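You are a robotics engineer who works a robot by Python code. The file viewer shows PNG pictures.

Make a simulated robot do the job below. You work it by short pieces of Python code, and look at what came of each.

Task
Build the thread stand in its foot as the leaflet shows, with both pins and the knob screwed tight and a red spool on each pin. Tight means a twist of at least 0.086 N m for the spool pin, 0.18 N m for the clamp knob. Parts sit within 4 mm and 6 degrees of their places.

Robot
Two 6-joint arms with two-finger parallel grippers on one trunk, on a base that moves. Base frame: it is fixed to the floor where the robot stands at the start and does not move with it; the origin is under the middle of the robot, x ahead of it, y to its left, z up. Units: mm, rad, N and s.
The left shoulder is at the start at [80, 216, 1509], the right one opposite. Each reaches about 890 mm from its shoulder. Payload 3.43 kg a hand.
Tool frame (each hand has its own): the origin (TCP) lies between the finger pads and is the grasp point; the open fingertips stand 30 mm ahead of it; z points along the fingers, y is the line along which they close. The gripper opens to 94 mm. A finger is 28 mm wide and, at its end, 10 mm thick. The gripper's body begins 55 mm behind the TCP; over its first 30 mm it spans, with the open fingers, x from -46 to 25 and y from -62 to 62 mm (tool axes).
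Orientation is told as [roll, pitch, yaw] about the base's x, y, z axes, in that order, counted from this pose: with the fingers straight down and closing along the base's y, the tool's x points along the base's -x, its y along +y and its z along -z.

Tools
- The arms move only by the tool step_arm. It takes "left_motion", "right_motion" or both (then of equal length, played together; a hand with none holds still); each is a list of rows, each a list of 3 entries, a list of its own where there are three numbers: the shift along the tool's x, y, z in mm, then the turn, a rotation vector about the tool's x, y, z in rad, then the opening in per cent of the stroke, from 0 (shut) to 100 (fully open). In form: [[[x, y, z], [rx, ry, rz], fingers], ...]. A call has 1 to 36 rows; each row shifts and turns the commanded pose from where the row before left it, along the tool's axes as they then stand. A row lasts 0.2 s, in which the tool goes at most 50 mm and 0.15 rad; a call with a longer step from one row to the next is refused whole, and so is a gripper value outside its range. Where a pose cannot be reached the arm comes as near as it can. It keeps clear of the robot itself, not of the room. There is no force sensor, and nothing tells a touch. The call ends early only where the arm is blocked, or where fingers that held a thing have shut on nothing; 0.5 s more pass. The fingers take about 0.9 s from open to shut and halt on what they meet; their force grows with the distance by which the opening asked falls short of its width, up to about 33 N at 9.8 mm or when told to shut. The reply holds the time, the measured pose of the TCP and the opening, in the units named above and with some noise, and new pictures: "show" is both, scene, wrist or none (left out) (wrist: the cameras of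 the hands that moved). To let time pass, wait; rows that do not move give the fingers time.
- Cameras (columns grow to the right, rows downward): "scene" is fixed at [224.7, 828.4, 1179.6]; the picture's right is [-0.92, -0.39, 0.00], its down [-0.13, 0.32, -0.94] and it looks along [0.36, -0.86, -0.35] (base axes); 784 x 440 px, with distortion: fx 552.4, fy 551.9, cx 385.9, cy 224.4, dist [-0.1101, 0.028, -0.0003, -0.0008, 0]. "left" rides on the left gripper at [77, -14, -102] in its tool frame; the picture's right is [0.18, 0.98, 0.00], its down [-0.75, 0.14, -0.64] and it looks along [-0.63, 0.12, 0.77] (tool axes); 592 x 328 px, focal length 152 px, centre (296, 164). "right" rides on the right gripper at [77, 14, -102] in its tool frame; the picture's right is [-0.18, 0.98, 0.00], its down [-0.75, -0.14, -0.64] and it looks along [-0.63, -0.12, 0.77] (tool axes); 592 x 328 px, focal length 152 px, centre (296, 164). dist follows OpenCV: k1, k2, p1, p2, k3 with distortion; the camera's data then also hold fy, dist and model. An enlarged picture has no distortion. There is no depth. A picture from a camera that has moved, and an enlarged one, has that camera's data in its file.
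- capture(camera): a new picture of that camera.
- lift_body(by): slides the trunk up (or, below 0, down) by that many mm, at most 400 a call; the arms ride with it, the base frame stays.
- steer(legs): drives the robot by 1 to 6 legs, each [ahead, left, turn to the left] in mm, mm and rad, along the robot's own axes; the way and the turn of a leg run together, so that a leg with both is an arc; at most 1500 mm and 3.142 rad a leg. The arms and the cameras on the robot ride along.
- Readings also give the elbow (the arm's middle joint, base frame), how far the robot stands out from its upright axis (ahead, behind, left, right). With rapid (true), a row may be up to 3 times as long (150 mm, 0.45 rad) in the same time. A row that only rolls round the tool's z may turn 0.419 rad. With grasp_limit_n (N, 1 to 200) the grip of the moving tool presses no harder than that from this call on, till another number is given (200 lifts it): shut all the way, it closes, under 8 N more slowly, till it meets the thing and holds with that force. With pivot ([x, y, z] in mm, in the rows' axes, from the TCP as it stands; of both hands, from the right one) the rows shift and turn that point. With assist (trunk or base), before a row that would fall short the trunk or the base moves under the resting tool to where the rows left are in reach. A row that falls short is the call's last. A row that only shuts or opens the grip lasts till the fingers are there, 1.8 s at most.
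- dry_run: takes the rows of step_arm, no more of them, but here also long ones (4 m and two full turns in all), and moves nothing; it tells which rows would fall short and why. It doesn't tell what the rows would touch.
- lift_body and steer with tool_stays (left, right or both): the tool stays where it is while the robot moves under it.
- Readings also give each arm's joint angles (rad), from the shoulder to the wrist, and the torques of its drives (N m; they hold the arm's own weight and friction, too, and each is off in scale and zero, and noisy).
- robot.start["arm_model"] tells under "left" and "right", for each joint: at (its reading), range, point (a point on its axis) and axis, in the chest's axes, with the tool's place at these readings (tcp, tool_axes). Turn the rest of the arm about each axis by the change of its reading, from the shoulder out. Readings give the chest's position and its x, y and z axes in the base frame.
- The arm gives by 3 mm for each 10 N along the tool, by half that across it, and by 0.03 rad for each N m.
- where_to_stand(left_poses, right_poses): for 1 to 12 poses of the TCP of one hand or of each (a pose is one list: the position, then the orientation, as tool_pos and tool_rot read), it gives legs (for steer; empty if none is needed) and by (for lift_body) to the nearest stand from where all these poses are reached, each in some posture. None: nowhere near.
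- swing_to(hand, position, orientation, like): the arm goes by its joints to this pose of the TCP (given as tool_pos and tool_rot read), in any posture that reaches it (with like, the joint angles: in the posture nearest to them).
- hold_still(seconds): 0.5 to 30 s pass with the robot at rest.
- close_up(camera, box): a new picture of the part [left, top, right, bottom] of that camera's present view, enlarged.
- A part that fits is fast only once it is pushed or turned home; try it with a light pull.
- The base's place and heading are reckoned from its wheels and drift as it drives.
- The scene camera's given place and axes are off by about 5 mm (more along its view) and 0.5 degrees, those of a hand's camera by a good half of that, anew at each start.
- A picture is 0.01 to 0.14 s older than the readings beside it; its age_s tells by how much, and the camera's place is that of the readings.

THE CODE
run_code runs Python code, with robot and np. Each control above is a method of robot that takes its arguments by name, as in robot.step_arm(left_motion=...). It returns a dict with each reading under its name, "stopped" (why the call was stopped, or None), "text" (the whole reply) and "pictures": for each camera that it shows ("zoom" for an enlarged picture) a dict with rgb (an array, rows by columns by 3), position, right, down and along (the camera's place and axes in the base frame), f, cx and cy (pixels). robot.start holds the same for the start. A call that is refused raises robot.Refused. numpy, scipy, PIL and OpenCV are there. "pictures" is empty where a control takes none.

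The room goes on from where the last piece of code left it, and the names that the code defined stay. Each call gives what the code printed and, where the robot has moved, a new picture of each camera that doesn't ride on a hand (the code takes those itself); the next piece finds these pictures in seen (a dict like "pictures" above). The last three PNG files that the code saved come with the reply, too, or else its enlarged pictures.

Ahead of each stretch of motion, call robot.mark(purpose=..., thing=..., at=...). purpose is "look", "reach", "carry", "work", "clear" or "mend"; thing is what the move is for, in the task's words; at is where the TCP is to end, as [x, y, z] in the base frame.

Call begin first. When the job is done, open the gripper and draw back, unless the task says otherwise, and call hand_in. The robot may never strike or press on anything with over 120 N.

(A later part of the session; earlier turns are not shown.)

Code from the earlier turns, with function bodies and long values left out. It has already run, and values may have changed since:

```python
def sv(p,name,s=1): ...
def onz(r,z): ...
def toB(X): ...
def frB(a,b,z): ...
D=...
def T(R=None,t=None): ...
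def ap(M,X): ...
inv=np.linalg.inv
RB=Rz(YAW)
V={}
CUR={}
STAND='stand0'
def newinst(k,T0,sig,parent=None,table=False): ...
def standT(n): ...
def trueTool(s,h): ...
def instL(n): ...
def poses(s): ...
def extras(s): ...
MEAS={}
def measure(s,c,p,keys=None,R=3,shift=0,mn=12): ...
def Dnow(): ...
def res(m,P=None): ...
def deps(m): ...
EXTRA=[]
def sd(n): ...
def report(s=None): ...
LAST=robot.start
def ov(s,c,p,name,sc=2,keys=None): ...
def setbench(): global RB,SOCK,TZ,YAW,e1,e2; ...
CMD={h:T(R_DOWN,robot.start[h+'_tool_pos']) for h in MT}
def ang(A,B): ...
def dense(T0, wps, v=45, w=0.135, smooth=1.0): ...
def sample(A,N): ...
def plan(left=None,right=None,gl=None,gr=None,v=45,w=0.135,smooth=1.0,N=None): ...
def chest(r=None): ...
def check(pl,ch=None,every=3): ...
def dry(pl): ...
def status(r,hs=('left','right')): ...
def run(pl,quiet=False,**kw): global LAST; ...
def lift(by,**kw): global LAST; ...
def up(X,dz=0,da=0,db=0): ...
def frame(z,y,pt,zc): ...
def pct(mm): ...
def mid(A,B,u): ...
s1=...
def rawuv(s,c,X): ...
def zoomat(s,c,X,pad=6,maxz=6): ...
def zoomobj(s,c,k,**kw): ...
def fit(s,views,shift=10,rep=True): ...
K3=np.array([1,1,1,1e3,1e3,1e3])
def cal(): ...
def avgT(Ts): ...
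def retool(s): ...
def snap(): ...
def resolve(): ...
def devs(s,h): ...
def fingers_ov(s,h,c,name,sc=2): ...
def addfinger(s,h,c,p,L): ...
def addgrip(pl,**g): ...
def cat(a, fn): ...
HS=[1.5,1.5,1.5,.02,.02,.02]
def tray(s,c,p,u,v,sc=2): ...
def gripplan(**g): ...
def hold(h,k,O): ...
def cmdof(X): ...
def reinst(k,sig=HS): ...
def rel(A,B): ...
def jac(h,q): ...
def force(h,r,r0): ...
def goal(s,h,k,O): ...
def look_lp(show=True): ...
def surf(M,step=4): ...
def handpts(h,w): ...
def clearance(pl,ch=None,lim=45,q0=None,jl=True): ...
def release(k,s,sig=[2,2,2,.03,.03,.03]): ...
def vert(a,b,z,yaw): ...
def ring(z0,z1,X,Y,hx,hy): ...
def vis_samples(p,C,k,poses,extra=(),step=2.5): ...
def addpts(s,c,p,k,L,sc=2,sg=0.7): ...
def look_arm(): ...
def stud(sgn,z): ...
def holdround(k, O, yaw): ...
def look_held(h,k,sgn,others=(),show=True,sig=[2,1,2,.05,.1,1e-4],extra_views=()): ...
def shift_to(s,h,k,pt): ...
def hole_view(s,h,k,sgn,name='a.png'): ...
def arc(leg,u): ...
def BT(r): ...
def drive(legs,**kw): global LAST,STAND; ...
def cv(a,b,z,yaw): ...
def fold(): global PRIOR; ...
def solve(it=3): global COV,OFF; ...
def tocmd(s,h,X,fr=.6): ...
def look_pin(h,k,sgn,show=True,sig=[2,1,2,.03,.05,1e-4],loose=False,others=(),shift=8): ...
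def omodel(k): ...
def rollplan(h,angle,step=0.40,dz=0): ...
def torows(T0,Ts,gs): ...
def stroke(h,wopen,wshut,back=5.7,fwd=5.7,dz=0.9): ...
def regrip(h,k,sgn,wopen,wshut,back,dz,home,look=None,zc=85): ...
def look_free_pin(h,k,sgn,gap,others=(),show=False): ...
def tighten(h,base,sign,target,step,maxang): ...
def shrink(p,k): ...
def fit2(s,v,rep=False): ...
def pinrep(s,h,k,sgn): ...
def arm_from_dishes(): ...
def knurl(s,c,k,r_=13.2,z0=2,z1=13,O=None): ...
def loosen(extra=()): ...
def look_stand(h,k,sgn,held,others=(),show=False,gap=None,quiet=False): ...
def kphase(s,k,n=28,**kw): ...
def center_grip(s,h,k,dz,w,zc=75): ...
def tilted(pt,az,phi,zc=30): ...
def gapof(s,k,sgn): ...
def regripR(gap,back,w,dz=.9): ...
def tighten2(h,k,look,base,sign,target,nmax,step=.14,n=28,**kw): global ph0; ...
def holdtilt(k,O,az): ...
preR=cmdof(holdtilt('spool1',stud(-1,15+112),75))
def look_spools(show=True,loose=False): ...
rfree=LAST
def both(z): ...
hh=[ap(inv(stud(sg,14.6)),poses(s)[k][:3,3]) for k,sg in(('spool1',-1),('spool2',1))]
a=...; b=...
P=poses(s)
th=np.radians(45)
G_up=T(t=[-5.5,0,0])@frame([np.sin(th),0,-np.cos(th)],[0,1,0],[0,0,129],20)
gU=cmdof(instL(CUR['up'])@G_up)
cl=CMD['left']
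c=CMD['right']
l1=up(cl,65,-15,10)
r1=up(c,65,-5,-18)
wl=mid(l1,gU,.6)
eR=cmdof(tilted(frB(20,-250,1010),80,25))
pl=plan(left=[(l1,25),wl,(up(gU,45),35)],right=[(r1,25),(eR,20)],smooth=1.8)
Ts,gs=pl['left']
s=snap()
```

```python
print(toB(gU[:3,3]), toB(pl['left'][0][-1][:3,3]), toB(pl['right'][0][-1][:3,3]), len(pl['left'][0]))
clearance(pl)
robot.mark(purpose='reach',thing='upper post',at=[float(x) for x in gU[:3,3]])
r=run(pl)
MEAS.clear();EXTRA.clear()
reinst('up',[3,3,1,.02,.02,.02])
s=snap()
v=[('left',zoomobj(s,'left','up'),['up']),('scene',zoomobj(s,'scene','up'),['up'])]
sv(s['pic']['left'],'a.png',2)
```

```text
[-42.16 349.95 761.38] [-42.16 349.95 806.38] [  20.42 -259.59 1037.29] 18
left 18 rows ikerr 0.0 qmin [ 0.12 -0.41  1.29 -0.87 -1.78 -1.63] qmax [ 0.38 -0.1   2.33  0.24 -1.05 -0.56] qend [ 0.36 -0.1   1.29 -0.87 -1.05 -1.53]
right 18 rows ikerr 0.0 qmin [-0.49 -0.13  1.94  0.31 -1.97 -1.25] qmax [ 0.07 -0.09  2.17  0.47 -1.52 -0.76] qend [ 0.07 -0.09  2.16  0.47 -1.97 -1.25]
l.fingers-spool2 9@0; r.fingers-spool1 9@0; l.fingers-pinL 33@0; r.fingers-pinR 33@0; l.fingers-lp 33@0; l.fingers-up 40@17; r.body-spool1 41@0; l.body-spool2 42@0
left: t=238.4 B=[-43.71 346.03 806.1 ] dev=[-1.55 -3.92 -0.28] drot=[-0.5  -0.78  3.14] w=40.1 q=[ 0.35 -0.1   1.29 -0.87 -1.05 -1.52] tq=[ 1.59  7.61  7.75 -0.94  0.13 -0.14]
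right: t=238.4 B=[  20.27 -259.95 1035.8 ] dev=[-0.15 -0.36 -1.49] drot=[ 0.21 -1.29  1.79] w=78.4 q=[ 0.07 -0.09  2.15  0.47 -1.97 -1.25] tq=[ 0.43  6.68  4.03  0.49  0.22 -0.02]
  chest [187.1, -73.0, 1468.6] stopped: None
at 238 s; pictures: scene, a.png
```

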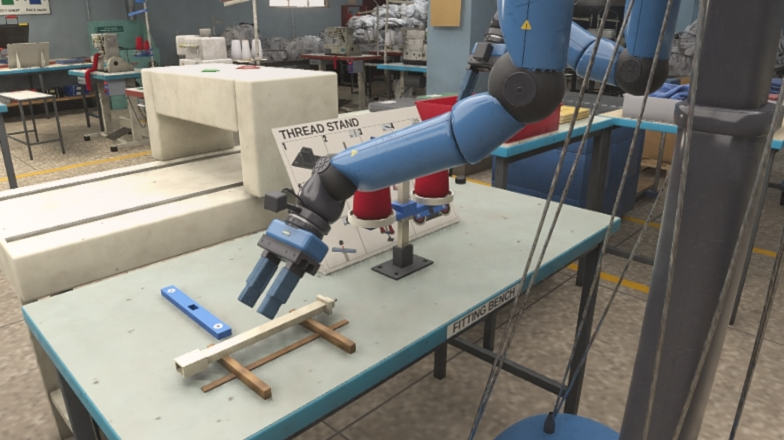

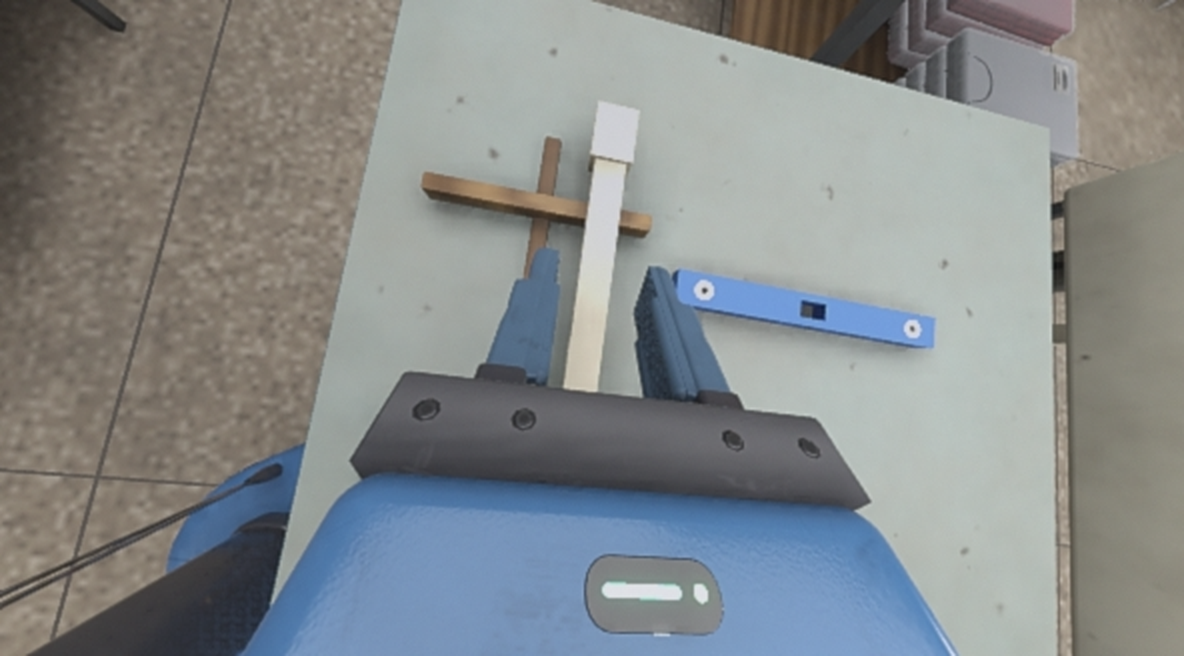

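```python
v.append(('left',zoomobj(s,'left','guide'),['guide']))
v.append(('scene',zoomobj(s,'scene','guide'),['guide']))
fit2(s,v,True)
ov(s,'left',v[0][1],'a.png',2);ov(s,'scene',v[1][1],'b.png',1.5);ov(s,'left',v[2][1],'c.png',2)
print(devs(s,'left'), rel(instL('up#2'),instL(CUR['up'])))
print(rel(instL(CUR['up'])@G_up,trueTool(s,'left')))
print(D)
```

```text
s89 left up n=218/218 med=0.28 in=0.99
  s89 scene up n=595/614 med=0.11 in=0.95
  s89 left guide n=294/294 med=0.09 in=1.00
  s89 scene guide n=468/468 med=0.08 in=1.00
[-2.11 -2.36 -0.63  0.54 -0.22  3.77] [ 0.    0.17  0.05  0.74 -0.14  7.11]
[ 29.91  -1.72 -33.01   8.17   0.85   1.66]
{'fx': np.float64(34.56681406916497), 'fy': np.float64(54.511303044037824), 'ft': np.float64(4.8779062450548585), 'sx': np.float64(12.253101311826512), 'sy': np.float64(16.27616007572837), 'sh': np.float64(45.43583075673048), 'hx': np.float64(6.19726211195235), 'hy': np.float64(10.246045941229763), 'px': np.float64(5.872216404450278), 'py': np.float64(9.931274322049843), 'lpl': np.float64(199.91518181304713), 'cx': np.float64(11.683557158193624), 'cy': np.float64(15.734009644510865), 'ct': np.float64(9.416634354432375), 'slx': np.float64(9.291647966893358), 'sly': np.float64(13.320314752221496), 'sll': np.float64(36.03102611724208), 'uc0': np.float64(252.3764464689293), 'uc1': np.float64(259.83599270788585), 'ute': np.float64(271.9263983245056), 'ust': np.float64(283.399355385205), 'ucx': np.float64(11.676219563270127), 'ucy': np.float64(15.796727967040406), 'ax': np.float64(15.924417400731828), 'ay': np.float64(104.66013425076075), 'at': np.float64(11.43088010776493), 'ahy': np.float64(20.02609392778834), 'aht': np.float64(23.660843317694987), 'asy': np.float64(85.02338809796335), 'ast': np.float64(27.600504160445706), 'sr':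 np.float64(2.769023371885722), 'ahx_': np.float64(6.314582397285852), 'ahy_': np.float64(10.320432046050843), 'gx': np.float64(12.0364547963398), 'gy': np.float64(105.10931956739249), 'gt': np.float64(11.888157268123946), 'ghx': np.float64(6.233442991063471), 'ghy': np.float64(10.221341068755722), 'gey': np.float64(84.98107372388723), 'ger': np.float64(7.044535430866172), 'dr': np.float64(42.98404460909352), 'dri': np.float64(39.831634665232826), 'dh': np.float64(13.00581796636623), 'df': np.float64(3.044625712644211), 'dhr': np.float64(3.4152735632593205), 'nr': np.float64(13.002763920351661), 'nh': np.float64(14.943433577692941), 'nc': np.float64(23.03446580359731), 'pr': np.float64(5.989758344145345), 'ph': np.float64(99.88780407024605), 'kr': np.float64(16.066613913254635), 'kh': np.float64(15.786234795018052), 'kt': np.float64(19.90439042286512), 'ktr': np.float64(11.9786307634435), 's_h': np.float64(127.56809267828862), 's_ro': np.float64(17.397634350621523), 's_ri': np.float64(14.643279940262842), 's_r1': np.float64(26.373953112743294), 's_z1': np.float64(118.3145947996764), 's_r0': np.float64(35.29959019000177), 's_z0': np.float64(13.403205403417132), 's_rb': np.float64(29.103567535770747)}
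at 238 s; pictures: a.png, b.png, c.png
```

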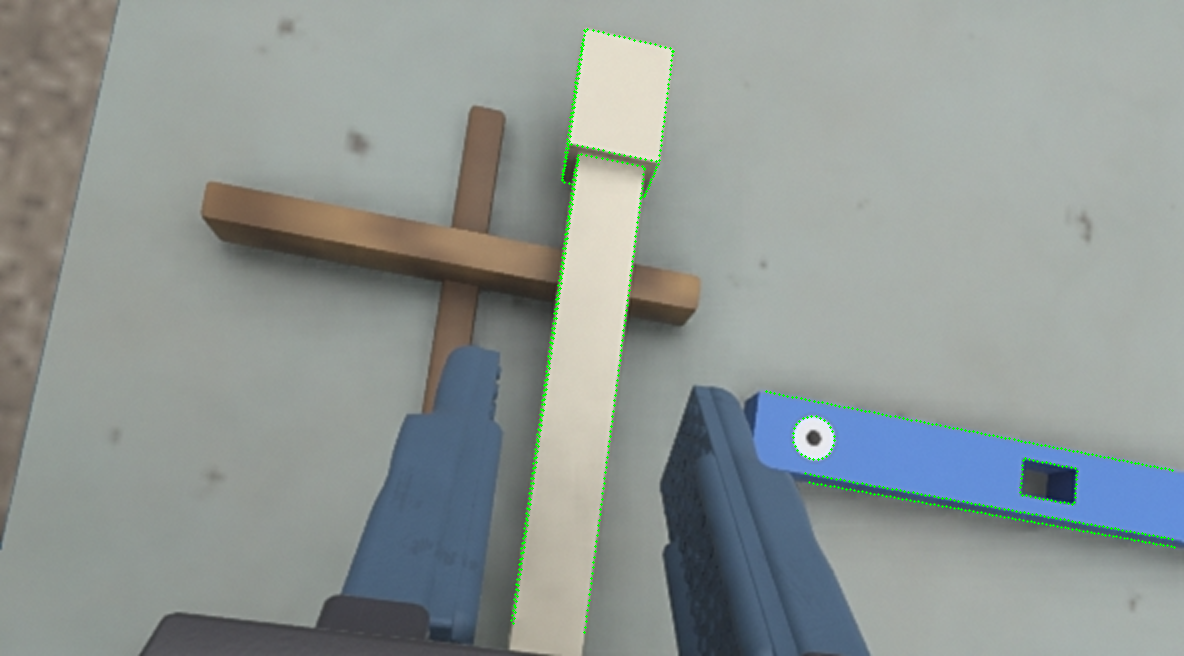

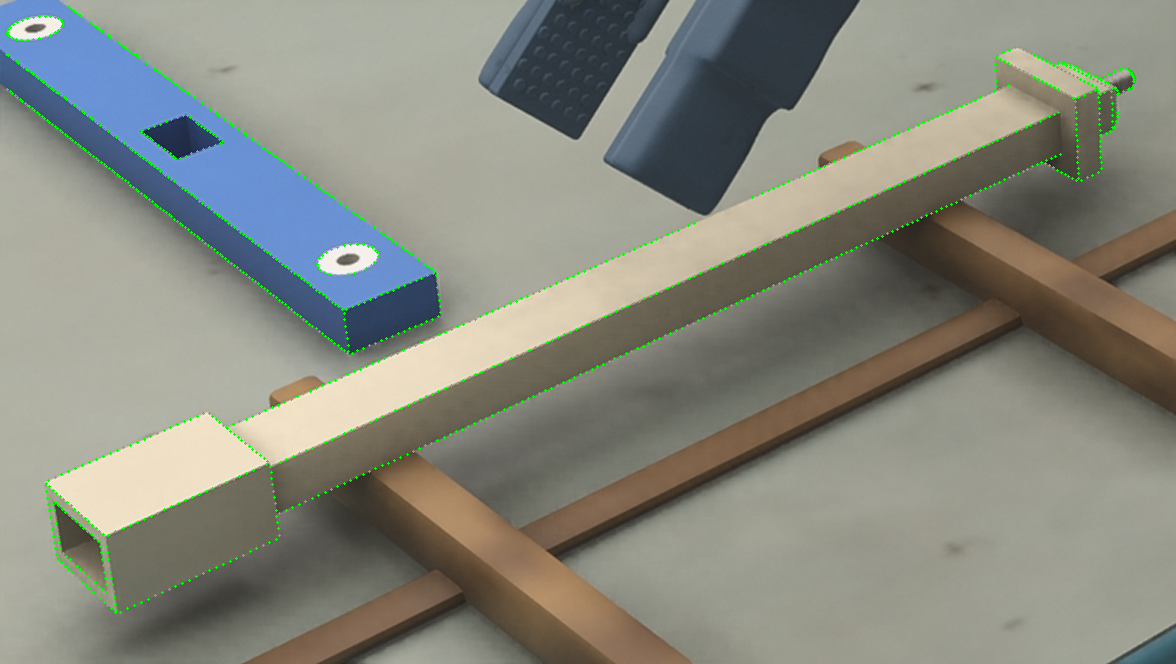

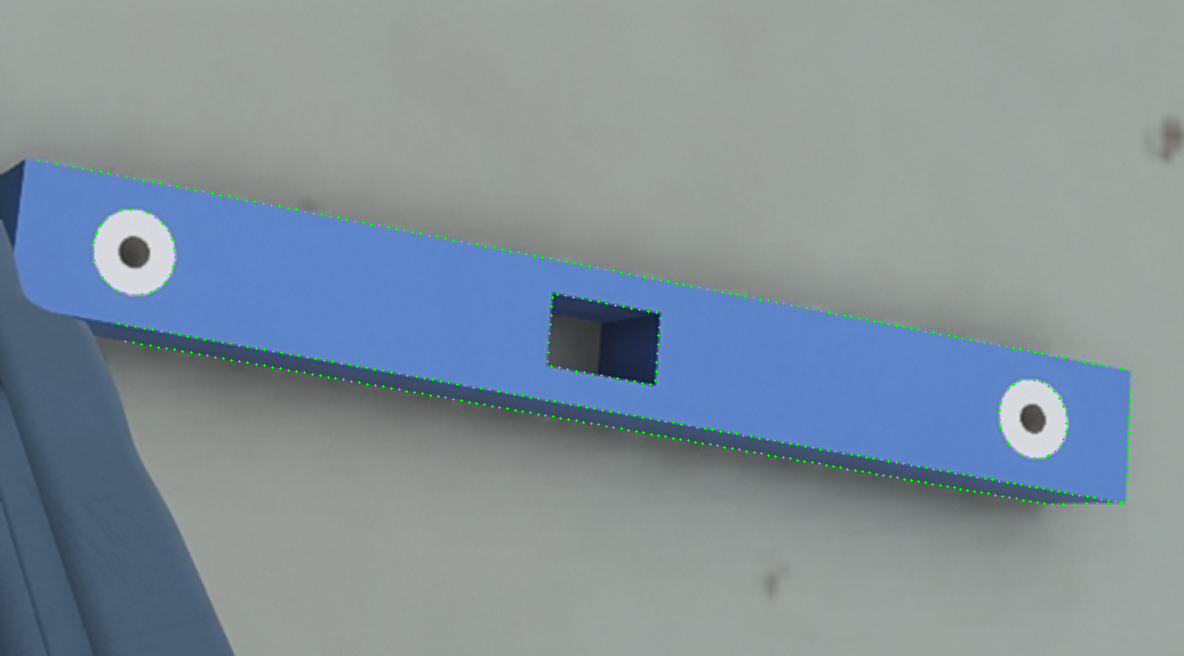

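```python
gU=tocmd(s,'left',instL(CUR['up'])@G_up)
print(toB(gU[:3,3]))
r=run(plan(left=[gU],v=25))
r=run(gripplan(left=0))
newinst('up',inv(G_up),HS,'left')
MEAS.clear();s=snap()
v=[('left',zoomobj(s,'left','up'),['up']),('scene',zoomobj(s,'scene','up'),['up'])]
fit2(s,v,True);ov(s,'scene',v[1][1],'b.png',1.5)
print(rel(inv(G_up),instL(CUR['up'])),devs(s,'left'))
LP=instL(CUR['lp']);print(RB.T@LP[:3,:3],toB(LP[:3,3]),rel(instL(CUR['foot']),LP))
```

```text
[-40.12 352.19 761.9 ]
left: t=239.7 B=[-39.74 348.76 761.7 ] dev=[ 0.38 -3.43 -0.2 ] drot=[-4.86 -0.17  6.87] w=40.1 q=[ 0.35 -0.02  1.03 -0.95 -0.94 -1.37] tq=[ 1.97  7.47  7.71 -0.76 -0.09 -0.15]
  chest [187.0, -73.1, 1468.6] stopped: None
left: t=240.4 B=[-39.55 348.83 761.7 ] dev=[ 0.57 -3.35 -0.2 ] drot=[-4.86 -0.17  6.87] w=19.3 q=[ 0.35 -0.02  1.03 -0.95 -0.94 -1.37] tq=[ 2.05  7.92  7.18 -0.59 -0.03 -0.16]
  chest [187.1, -73.1, 1468.6] stopped: None
  s90 left up n=156/157 med=0.23 in=0.97
  s90 scene up n=490/508 med=0.11 in=0.96
[-0.19  0.75 -0.6   4.18  4.39  1.09] [-0.52 -3.02 -0.36 -5.1  -0.54  6.81]
[[ 1.   -0.01  0.  ]
 [ 0.01  1.    0.  ]
 [-0.   -0.    1.  ]] [ -0.09  -0.25 725.42] [-0.09 -0.28  5.36 -0.01  1.03 12.5 ]
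at 240 s; pictures: scene, b.png
```

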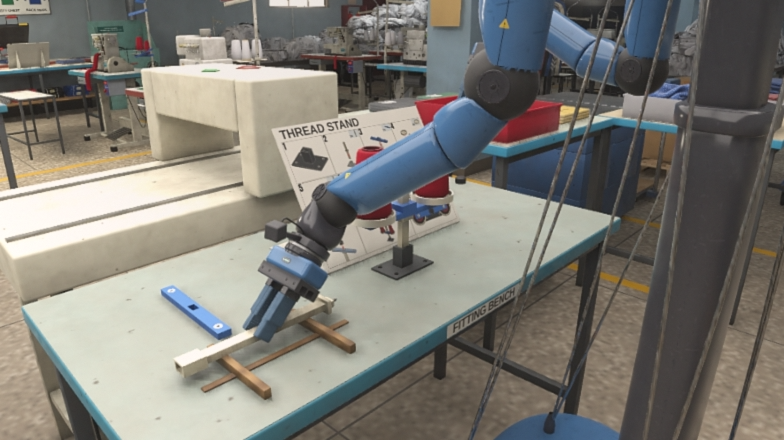

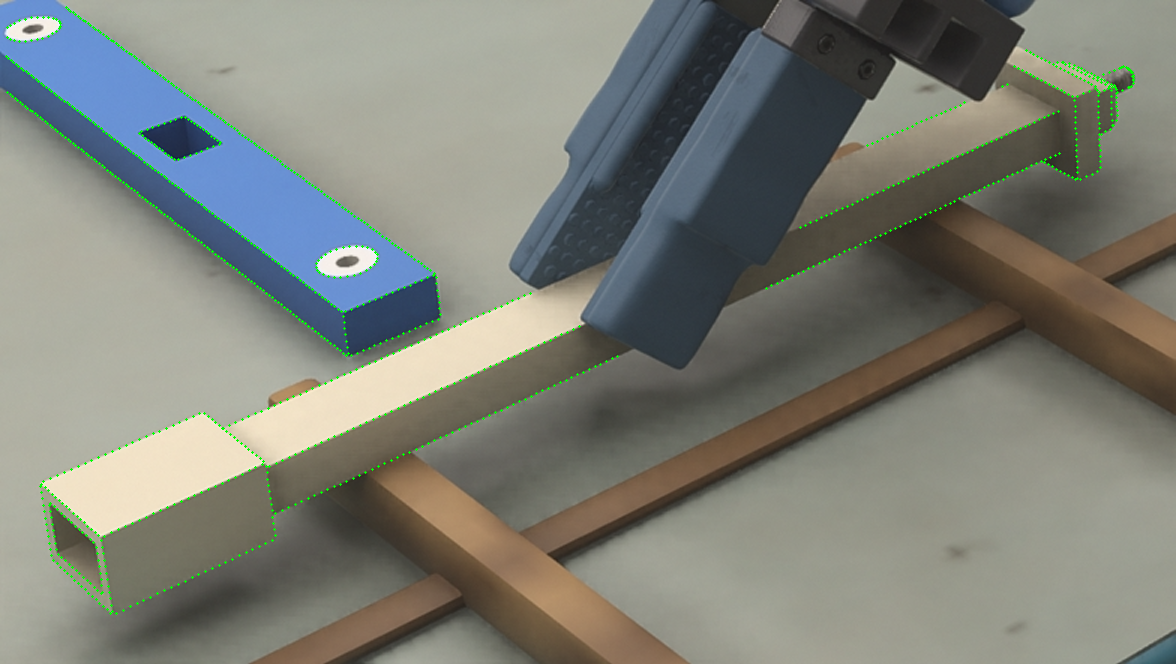

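```python
Otop=LP@T(t=[0,0,D['lpl']])
X0=CMD['left'].copy()
XU=cmdof(hold('left','up',Otop))
A=up(X0,70);B=up(XU,75)
M=up(mid(A,B,.55),45,-20,10)
pl=plan(left=[(up(X0,15),20),A,M,B,(up(XU,10),25)])
clearance(pl);dry(pl)
print(toB(XU[:3,3]))
for X in pl['left'][0]:
    O=standT(STAND)@X@instL(CUR['up']);print(toB(X[:3,3]),toB(ap(O,[0,0,0])),toB(ap(O,[0,0,284])))
```

```text
left 22 rows ikerr 19.8 qmin [-0.66 -0.48  1.07 -0.94 -1.76 -1.6 ] qmax [ 0.36 -0.03  2.57 -0.12 -0.95  0.62] qend [-0.66 -0.48  2.46 -0.46 -1.34  0.62]
l.up-spool2 1@15; l.up-lp 10@21; l.up-table 16@0; l.fingers-table 17@0; l.up-pinL 28@15; l.fingers-guide 39@0; l.up-spool1 42@21
left hand would fall short: row 14, 15, 16, 17, 18 (row 14: joint 3 at its end (1 is at the shoulder); short by 4.0 mm and 0.017 rad; another posture of the arm reaches the last pose; with assist the robot looks for a place from which the rows are in reach)
[ -19.17    1.99 1069.18]
[-40.12 352.19 768.68] [-36.82 493.39 749.03] [-38.68 209.4  747.7 ]
[-40.12 352.19 798.55] [-36.82 493.4  778.9 ] [-38.69 209.41 777.57]
[-40.43 345.45 836.  ] [-40.21 486.15 812.81] [-35.13 202.25 818.52]
[-41.32 326.32 862.61] [-49.24 464.65 829.06] [-25.46 182.9  855.6 ]
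[-42.29 305.35 887.5 ] [-58.05 439.64 842.25] [-15.78 163.38 892.77]
[-43.26 284.37 912.4 ] [-65.58 413.17 855.27] [ -7.23 145.62 930.55]
[-44.24 263.39 937.3 ] [-71.73 385.35 868.32] [  0.   129.55 968.71]
[-45.21 242.42 962.2 ] [-76.4  356.31 881.63] [   5.78  115.1  1007.01]
[-46.19 221.44 987.1 ] [-79.55 326.17 895.38] [   9.97  102.15 1045.23]
[ -47.16  200.46 1012.  ] [-81.12 295.11 909.78] [  12.49   90.55 1083.12]
[ -48.01  179.42 1036.61] [-80.98 263.24 924.73] [  13.39   80.08 1120.18]
[ -46.33  157.13 1055.55] [-76.78 229.53 935.01] [  15.03   69.33 1150.79]
[ -42.28  133.64 1069.14] [-68.7  194.26 941.09] [  17.26   58.18 1175.08]
[ -38.15  110.11 1082.55] [-59.1  158.79 948.29] [  17.83   47.57 1198.02]
[ -34.02   86.58 1095.96] [-48.16 123.39 956.88] [  16.71   37.31 1219.63]
[ -29.89   63.05 1109.38] [-36.01  88.25 966.95] [  13.99   27.18 1239.76]
[ -25.76   39.52 1122.79] [-22.79  53.59 978.56] [   9.79   16.93 1258.3 ]
[ -21.66   16.17 1135.91] [ -8.77  19.86 991.45] [   4.3     6.42 1274.83]
[ -19.33    2.91 1132.74] [ -0.48   1.05 988.85] [   0.66    0.21 1272.85]
[ -19.17    1.99 1109.62] [  0.11  -0.24 965.79] [   0.4    -0.24 1249.79]
[ -19.17    1.99 1087.15] [  0.11  -0.25 943.32] [   0.41   -0.24 1227.32]
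[ -19.17    1.99 1079.18] [  0.12  -0.25 935.35] [   0.41   -0.24 1219.35]
at 240 s; pictures: scene
```

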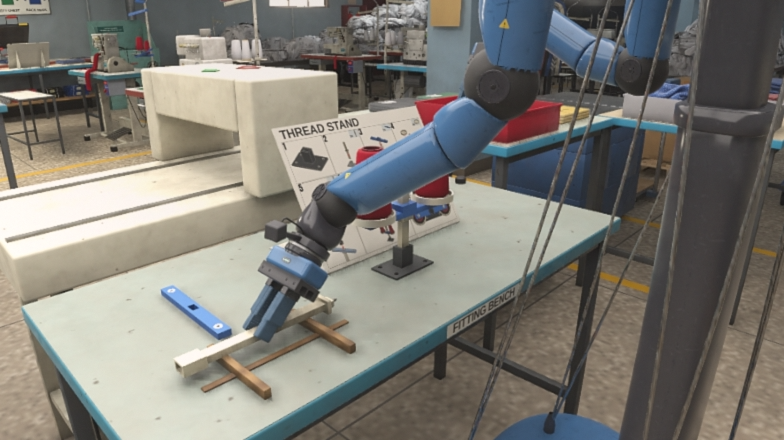

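```python
B1=up(XU,55,85,75);B2=up(XU,35,25,5)
M=up(mid(A,B1,.55),25,0,0)
pl=plan(left=[(up(X0,15),20),A,M,B1,B2,(up(XU,10),25)])
clearance(pl);dry(pl)
for X in pl['left'][0][10:]:
    O=standT(STAND)@X@instL(CUR['up']);print(toB(X[:3,3]),toB(ap(O,[0,0,0])),toB(ap(O,[0,0,284])))
```

```text
left 23 rows ikerr 0.0 qmin [-0.66 -0.48  1.07 -0.94 -1.69 -1.6 ] qmax [ 0.36 -0.03  2.49 -0.01 -0.95  0.62] qend [-0.66 -0.48  2.46 -0.46 -1.34  0.62]
l.up-lp 10@22; l.up-table 16@0; l.fingers-table 17@0; l.up-spool2 27@16; l.fingers-guide 39@0; l.up-spool1 42@22
every row is in reach
[  14.8   209.54 1006.81] [-18.  293.2 895.2] [  76.4   109.4  1090.04]
[  21.48  192.2  1024.91] [ -8.81 264.45 904.64] [  83.13  103.51 1119.81]
[  28.15  174.86 1039.99] [  1.89 235.35 912.19] [  88.1    98.44 1145.59]
[  34.83  157.52 1054.91] [ 14.01 206.09 920.85] [  91.33   93.94 1170.06]
[  41.51  140.18 1069.83] [ 27.48 176.88 930.91] [  92.87   89.81 1193.2 ]
[  48.18  122.84 1084.74] [ 42.15 147.93 942.43] [  92.82   85.82 1214.88]
[  54.86  105.5  1099.66] [ 57.89 119.44 955.49] [  91.3    81.71 1234.98]
[  61.33   88.06 1114.43] [ 74.27  91.58 969.96] [  88.28   77.11 1253.24]
[  53.83   64.43 1119.45] [ 72.94  62.2  975.54] [  74.48   60.95 1259.53]
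[  27.75   32.56 1111.48] [ 47.25  29.97 967.66] [  47.54   29.98 1251.66]
[   3.15    9.18 1099.62] [ 22.48   6.78 955.79] [  22.78    6.78 1239.79]
[ -13.49    3.13 1084.85] [  5.8    0.85 941.02] [   6.09    0.85 1225.02]
[ -19.17    1.99 1079.18] [  0.12  -0.25 935.35] [   0.41   -0.24 1219.35]
at 240 s; pictures: scene
```

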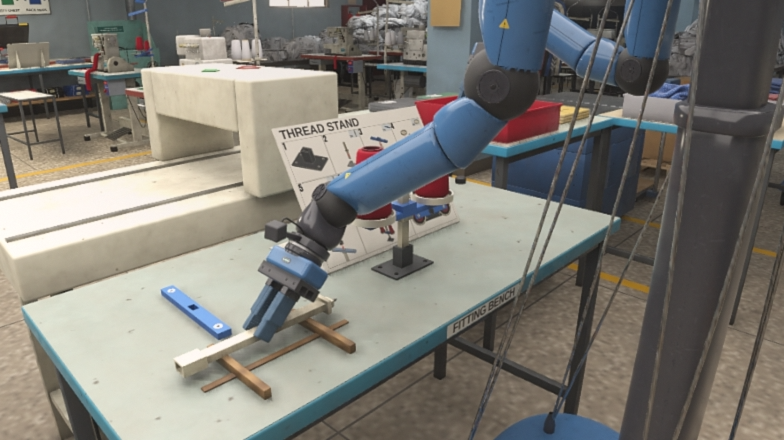

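```python
B1=up(XU,68,92,70);B2=up(XU,38,25,3)
M=up(mid(A,B1,.55),25,0,0)
pl=plan(left=[(up(X0,15),20),A,M,B1,(B2,35),(up(XU,10),20)])
clearance(pl);d=dry(pl)
assert 'every row' in d['text']
robot.mark(purpose='carry',thing='upper post',at=[float(x) for x in up(XU,-30)[:3,3]])
r=run(pl);r0=r
reinst('up',[2,1,2,.03,.03,.03]);loosen(('pinL','pinR','spool1','spool2'));MEAS.clear()
s=snap();ptop=Otop[:3,3]
v=[('left',zoomat(s,'left',np.array([ptop+[0,0,40],ptop-[0,0,100]])),['lp','arm','up']),('left',zoomobj(s,'left',['up','lp','foot']),['foot','lp','arm','dish1','dish2','up']),
   ('right',zoomat(s,'right',np.array([ptop+[0,0,60],ptop-[0,0,40]])),['lp','up']),('right',zoomobj(s,'right',['up','lp']),['lp','dish2','up']),
   ('scene',zoomat(s,'scene',np.array([ptop+[0,0,60],ptop-[0,0,60]])),['lp','up']),('scene',zoomobj(s,'scene',['up','lp','foot']),['foot','lp','arm','dish1','dish2','up'])]
for i,n in((0,'a'),(2,'b'),(4,'c')):ov(s,v[i][0],v[i][1],n+'.png',1.5)
```

```text
left 24 rows ikerr 0.0 qmin [-0.66 -0.48  1.07 -0.94 -1.72 -1.6 ] qmax [ 0.36 -0.03  2.5  -0.02 -0.95  0.62] qend [-0.66 -0.48  2.46 -0.46 -1.34  0.62]
l.up-lp 10@23; l.up-table 16@0; l.fingers-table 17@0; l.up-spool2 32@15; l.fingers-guide 39@0; l.up-spool1 42@23
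every row is in reach
left: t=245.6 B=[ -19.4     0.54 1082.2 ] dev=[-0.24 -1.45  3.02] drot=[-5.39  5.35  5.75] w=19.1 q=[-0.65 -0.47  2.47 -0.45 -1.35  0.61] tq=[ 2.71  2.11  9.49 -0.62  1.04 -0.2 ]
  chest [187.0, -72.8, 1468.6] stopped: None
at 246 s; pictures: scene, a.png, b.png, c.png
```

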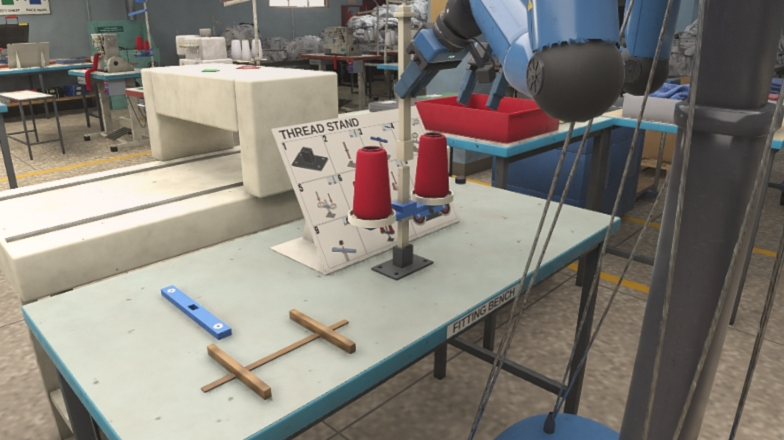

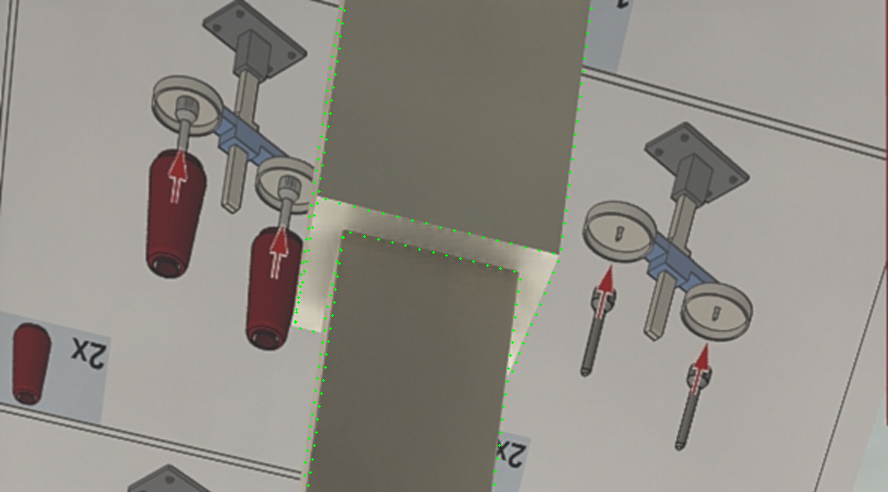

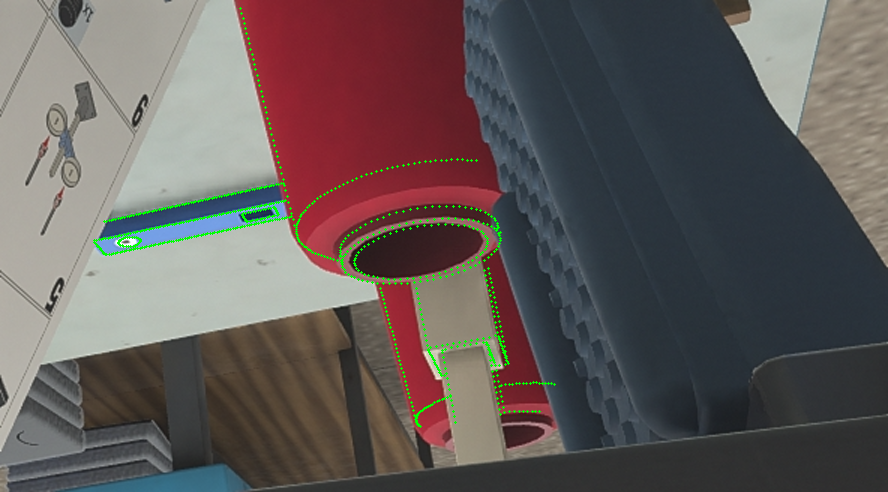

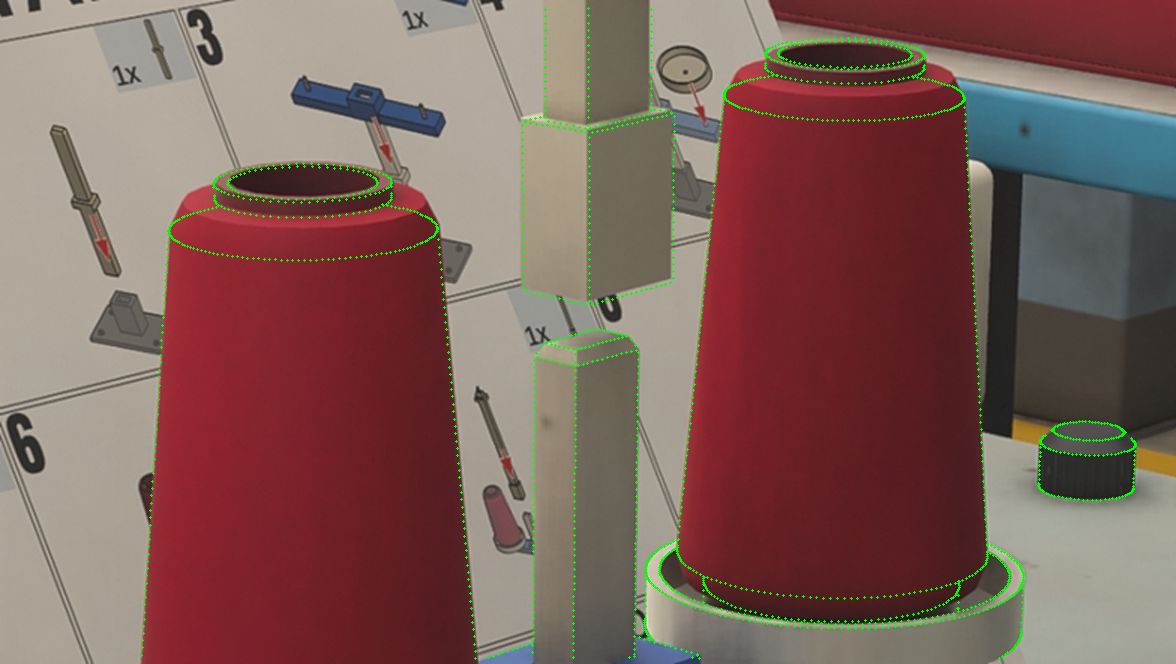

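```python
v[2]=(v[2][0],v[2][1],['spool1','up']);v[4]=(v[4][0],v[4][1],['spool1','spool2','lp','up'])
fit2(s,v,True)
LP=instL(CUR['lp']);Otop=LP@T(t=[0,0,D['lpl']])
print(rel(Otop,poses(s)['up']),rel(instL(CUR['foot']),LP),rel(inv(G_up),instL(CUR['up'])),devs(s,'left'))
for i,n in((1,'a'),(2,'b'),(4,'c')):ov(s,v[i][0],v[i][1],n+'.png',2 if i<4 else 1.5)
```

```text
s91 left up n=179/188 med=0.17 in=0.96
  s91 left lp n=37/41 med=0.26 in=0.84
  s91 left up n=152/154 med=0.20 in=0.76
  s91 right spool1 n=139/173 med=0.22 in=0.93
  s91 right up n=86/89 med=0.17 in=0.97
  s91 right up n=85/89 med=0.19 in=0.98
  s91 scene spool1 n=281/399 med=0.32 in=0.87
  s91 scene spool2 n=262/332 med=0.26 in=0.91
  s91 scene lp n=155/156 med=0.20 in=0.98
  s91 scene up n=155/157 med=0.07 in=0.98
  s91 scene foot n=248/253 med=0.14 in=0.97
  s91 scene lp n=166/176 med=0.24 in=0.96
  s91 scene arm n=138/160 med=0.20 in=0.88
  s91 scene dish1 n=167/170 med=0.35 in=0.88
  s91 scene dish2 n=165/166 med=0.40 in=0.81
  s91 scene up n=368/369 med=0.19 in=0.92
[-0.33 -2.21 11.89 -7.02  6.99  1.79] [-0.06 -0.22  5.29  1.21  0.46 10.  ] [-0.02  0.53 -0.76  3.99  4.7  -5.6 ] [ 0.29 -1.52  2.03 -5.68  6.05  6.09]
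at 246 s; pictures: a.png, b.png, c.png
```

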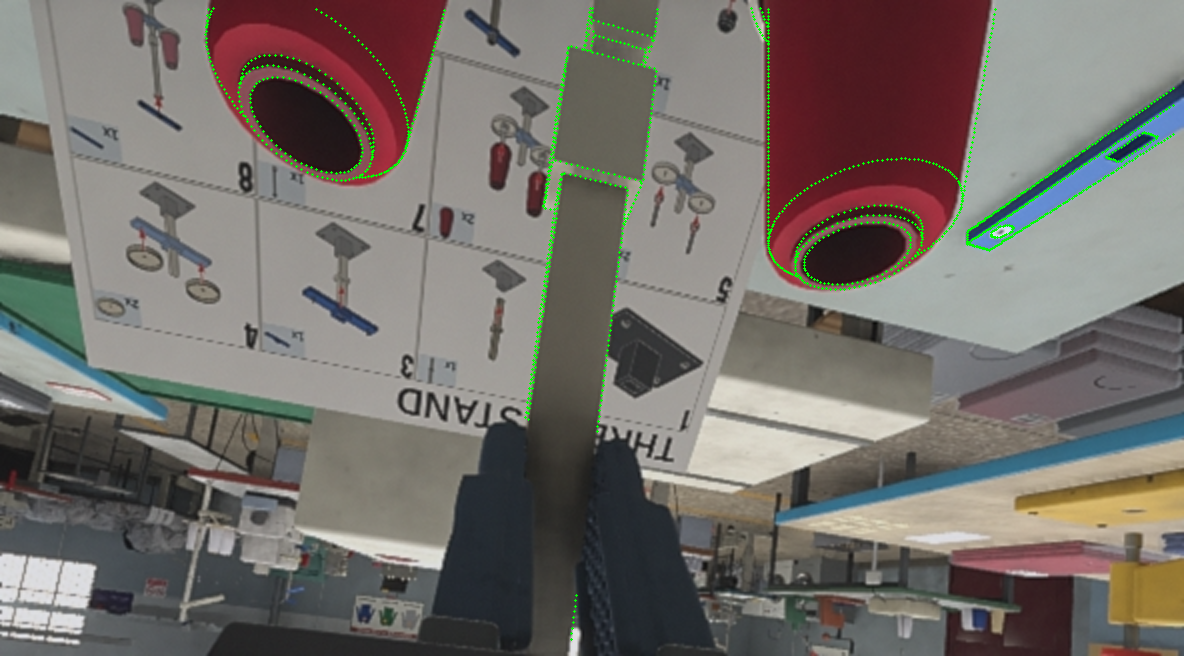

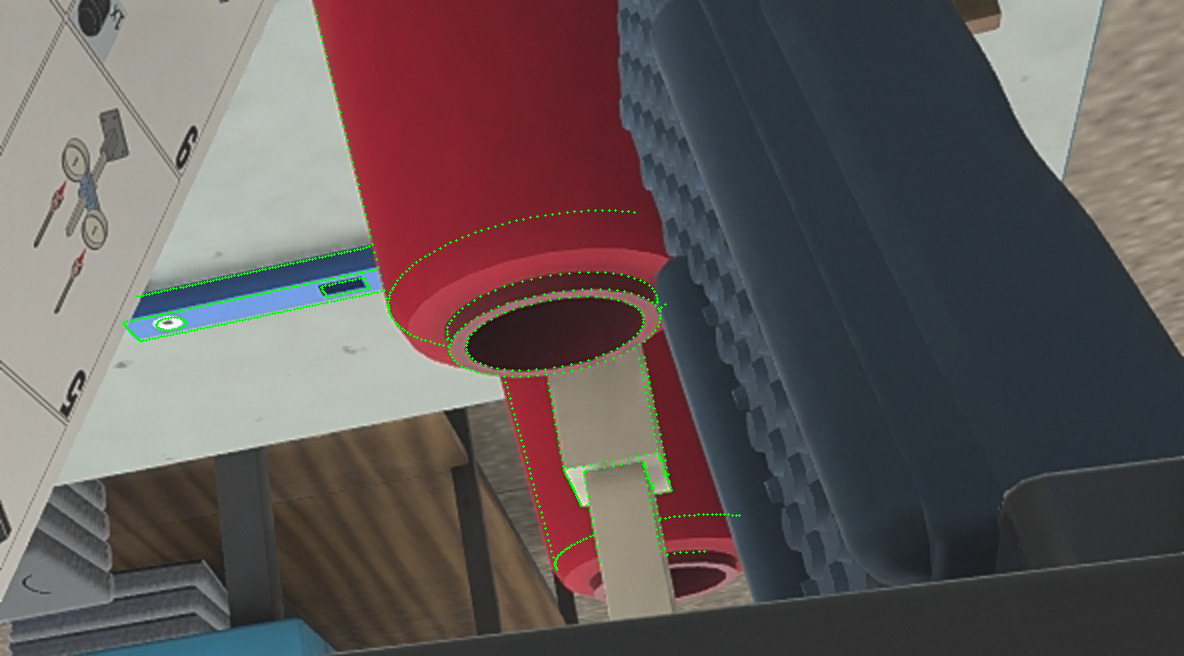

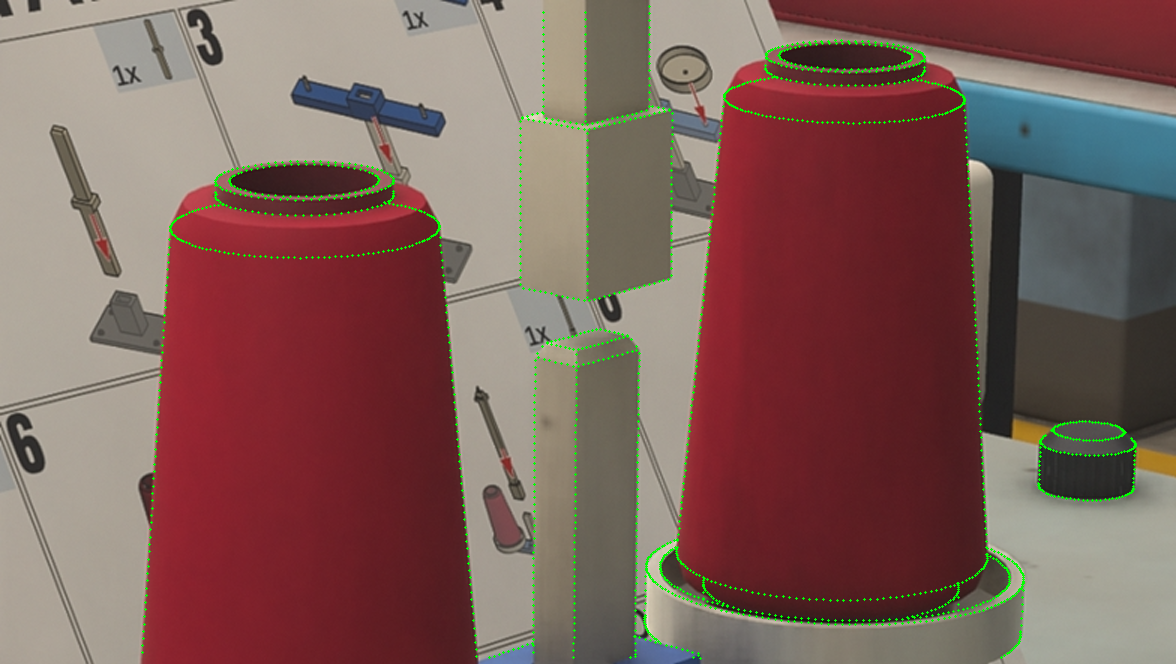

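```python
def look_up(held=True,show=True):
    global LP,Otop
    reinst('up',[2,1,2,.03,.03,.03] if held else [2,2,3,.03,.03,.05]);loosen(('pinL','pinR','spool1','spool2'));MEAS.clear()
    s=snap();ptop=Otop[:3,3]
    v=[('left',zoomat(s,'left',np.array([ptop+[0,0,20],ptop-[0,0,40]])),['lp','arm','up']),('left',zoomobj(s,'left',['up','lp','foot']),['spool1','spool2','foot','lp','arm','dish1','dish2','up']),
   ('right',zoomobj(s,'right',['up','lp']),['spool1','lp','up']),
   ('scene',zoomat(s,'scene',np.array([ptop+[0,0,40],ptop-[0,0,80]])),['spool1','spool2','arm','lp','up']),('scene',zoomobj(s,'scene',['up','lp','foot']),['foot','lp','arm','dish1','dish2','up']),
   ('scene',zoomat(s,'scene',ap(poses(s)['up'],[[0,0,200],[0,0,290]])),['up'])]
    fit2(s,v,False);s['v']=v
    LP=instL(CUR['lp']);Otop=LP@T(t=[0,0,D['lpl']])
    print('up/lp',rel(Otop,poses(s)['up']),'lp',rel(instL(CUR['foot']),LP),'inhand',rel(inv(G_up),instL(CUR['up'])) if held else '','dev',devs(s,'left'))
    if show:
        for i,n in((1,'a'),(3,'c')):
            if v[i][1] is not None: ov(s,v[i][0],v[i][1],n+'.png',1.5)
    return s
XU=goal(s,'left','up',Otop)
r=run(plan(left=[(up(XU,4),5),(up(XU,-8),4)]));print(force('left',r,r0))
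s=look_up()
```

```text
left: t=247.2 B=[ -18.63    2.67 1060.9 ] dev=[ 1.25 -0.56  1.74] drot=[-5.18  6.98  1.07] w=19.1 q=[-0.65 -0.49  2.41 -0.47 -1.28  0.65] tq=[ 2.13  1.13  9.64 -0.67  1.   -0.19]
  chest [187.4, -73.1, 1468.6] stopped: None
[-4.98 -0.91 -0.26  0.17 -0.76  0.17]
up/lp [ 0.11  0.22 -8.99 -0.61  1.56  5.13] lp [-0.12 -0.46  5.27  0.22  1.39  7.96] inhand [-0.01  0.54 -0.86  4.16  4.4  -1.9 ] dev [ 0.93 -1.02  1.23 -5.2   6.43  2.98]
at 247 s; pictures: scene, a.png, c.png
```

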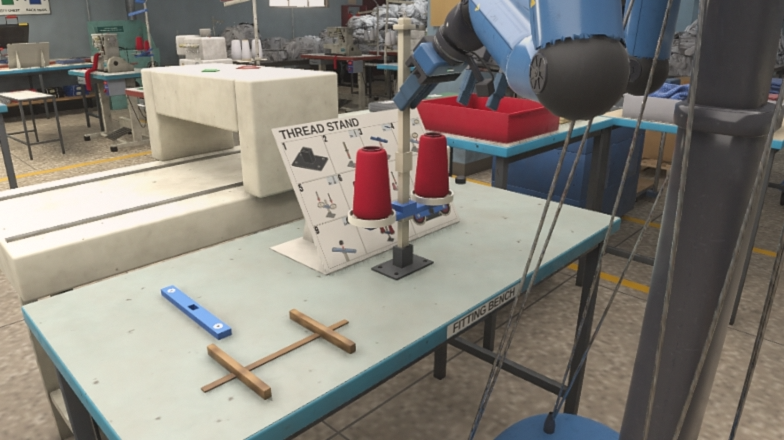

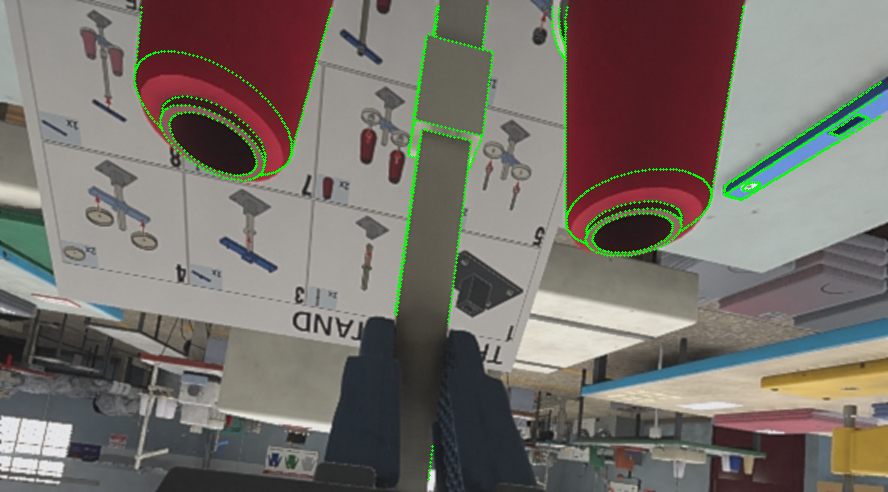

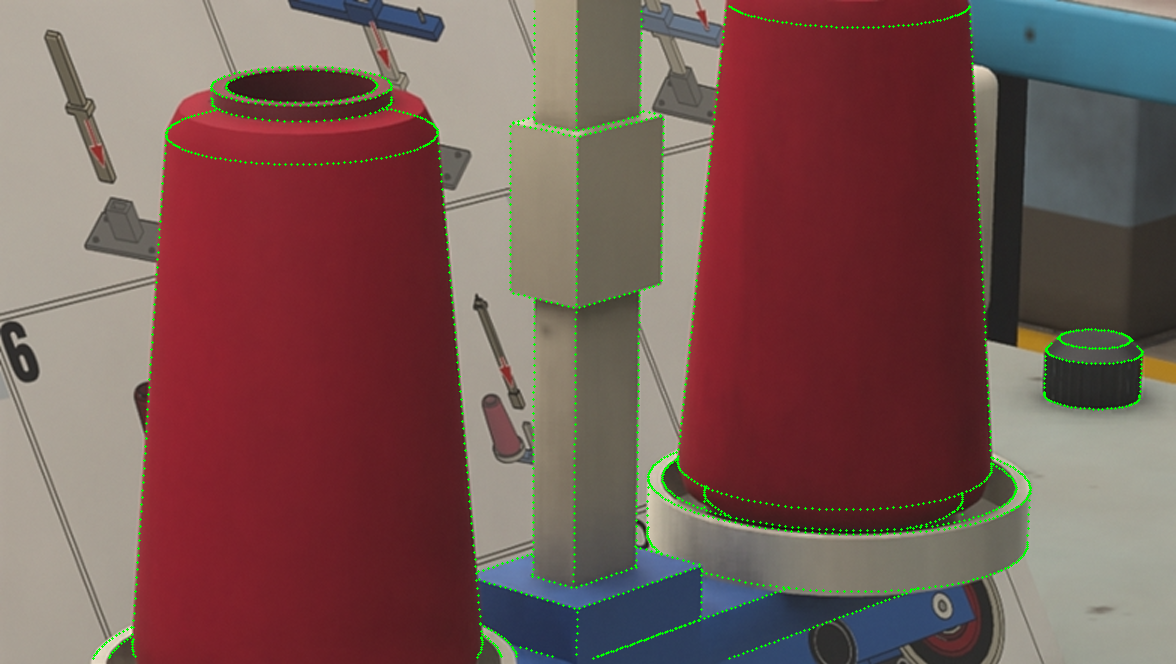

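```python
robot.mark(purpose='work',thing='upper post',at=[float(x) for x in up(XU,-36)[:3,3]])
r0=r
r=run(plan(left=[(up(XU,-36),7)]));print(force('left',r,r0))
s=look_up()
```

```text
left: t=248.9 B=[ -19.56    2.31 1039.3 ] dev=[ 0.32 -0.92  8.14] drot=[ -5.43 -11.03   1.31] w=19.1 q=[-0.66 -0.52  2.35 -0.49 -1.19  0.7 ] tq=[ 2.13 -2.28  3.17  0.63 -0.83 -0.06]
  chest [184.4, -73.4, 1468.8] stopped: None
[  1.62  -2.58 -14.38   0.36   0.38   0.57]
up/lp [  0.38  -0.23 -30.4   -2.39 -13.11   6.83] lp [-0.14 -0.44  5.31  0.86  2.15  8.86] inhand [-0.16  0.48 -0.99  3.84  6.72  1.13] dev [-0.88 -1.38  7.69 -5.78 -9.84  2.44]
at 249 s; pictures: scene, a.png, c.png
```

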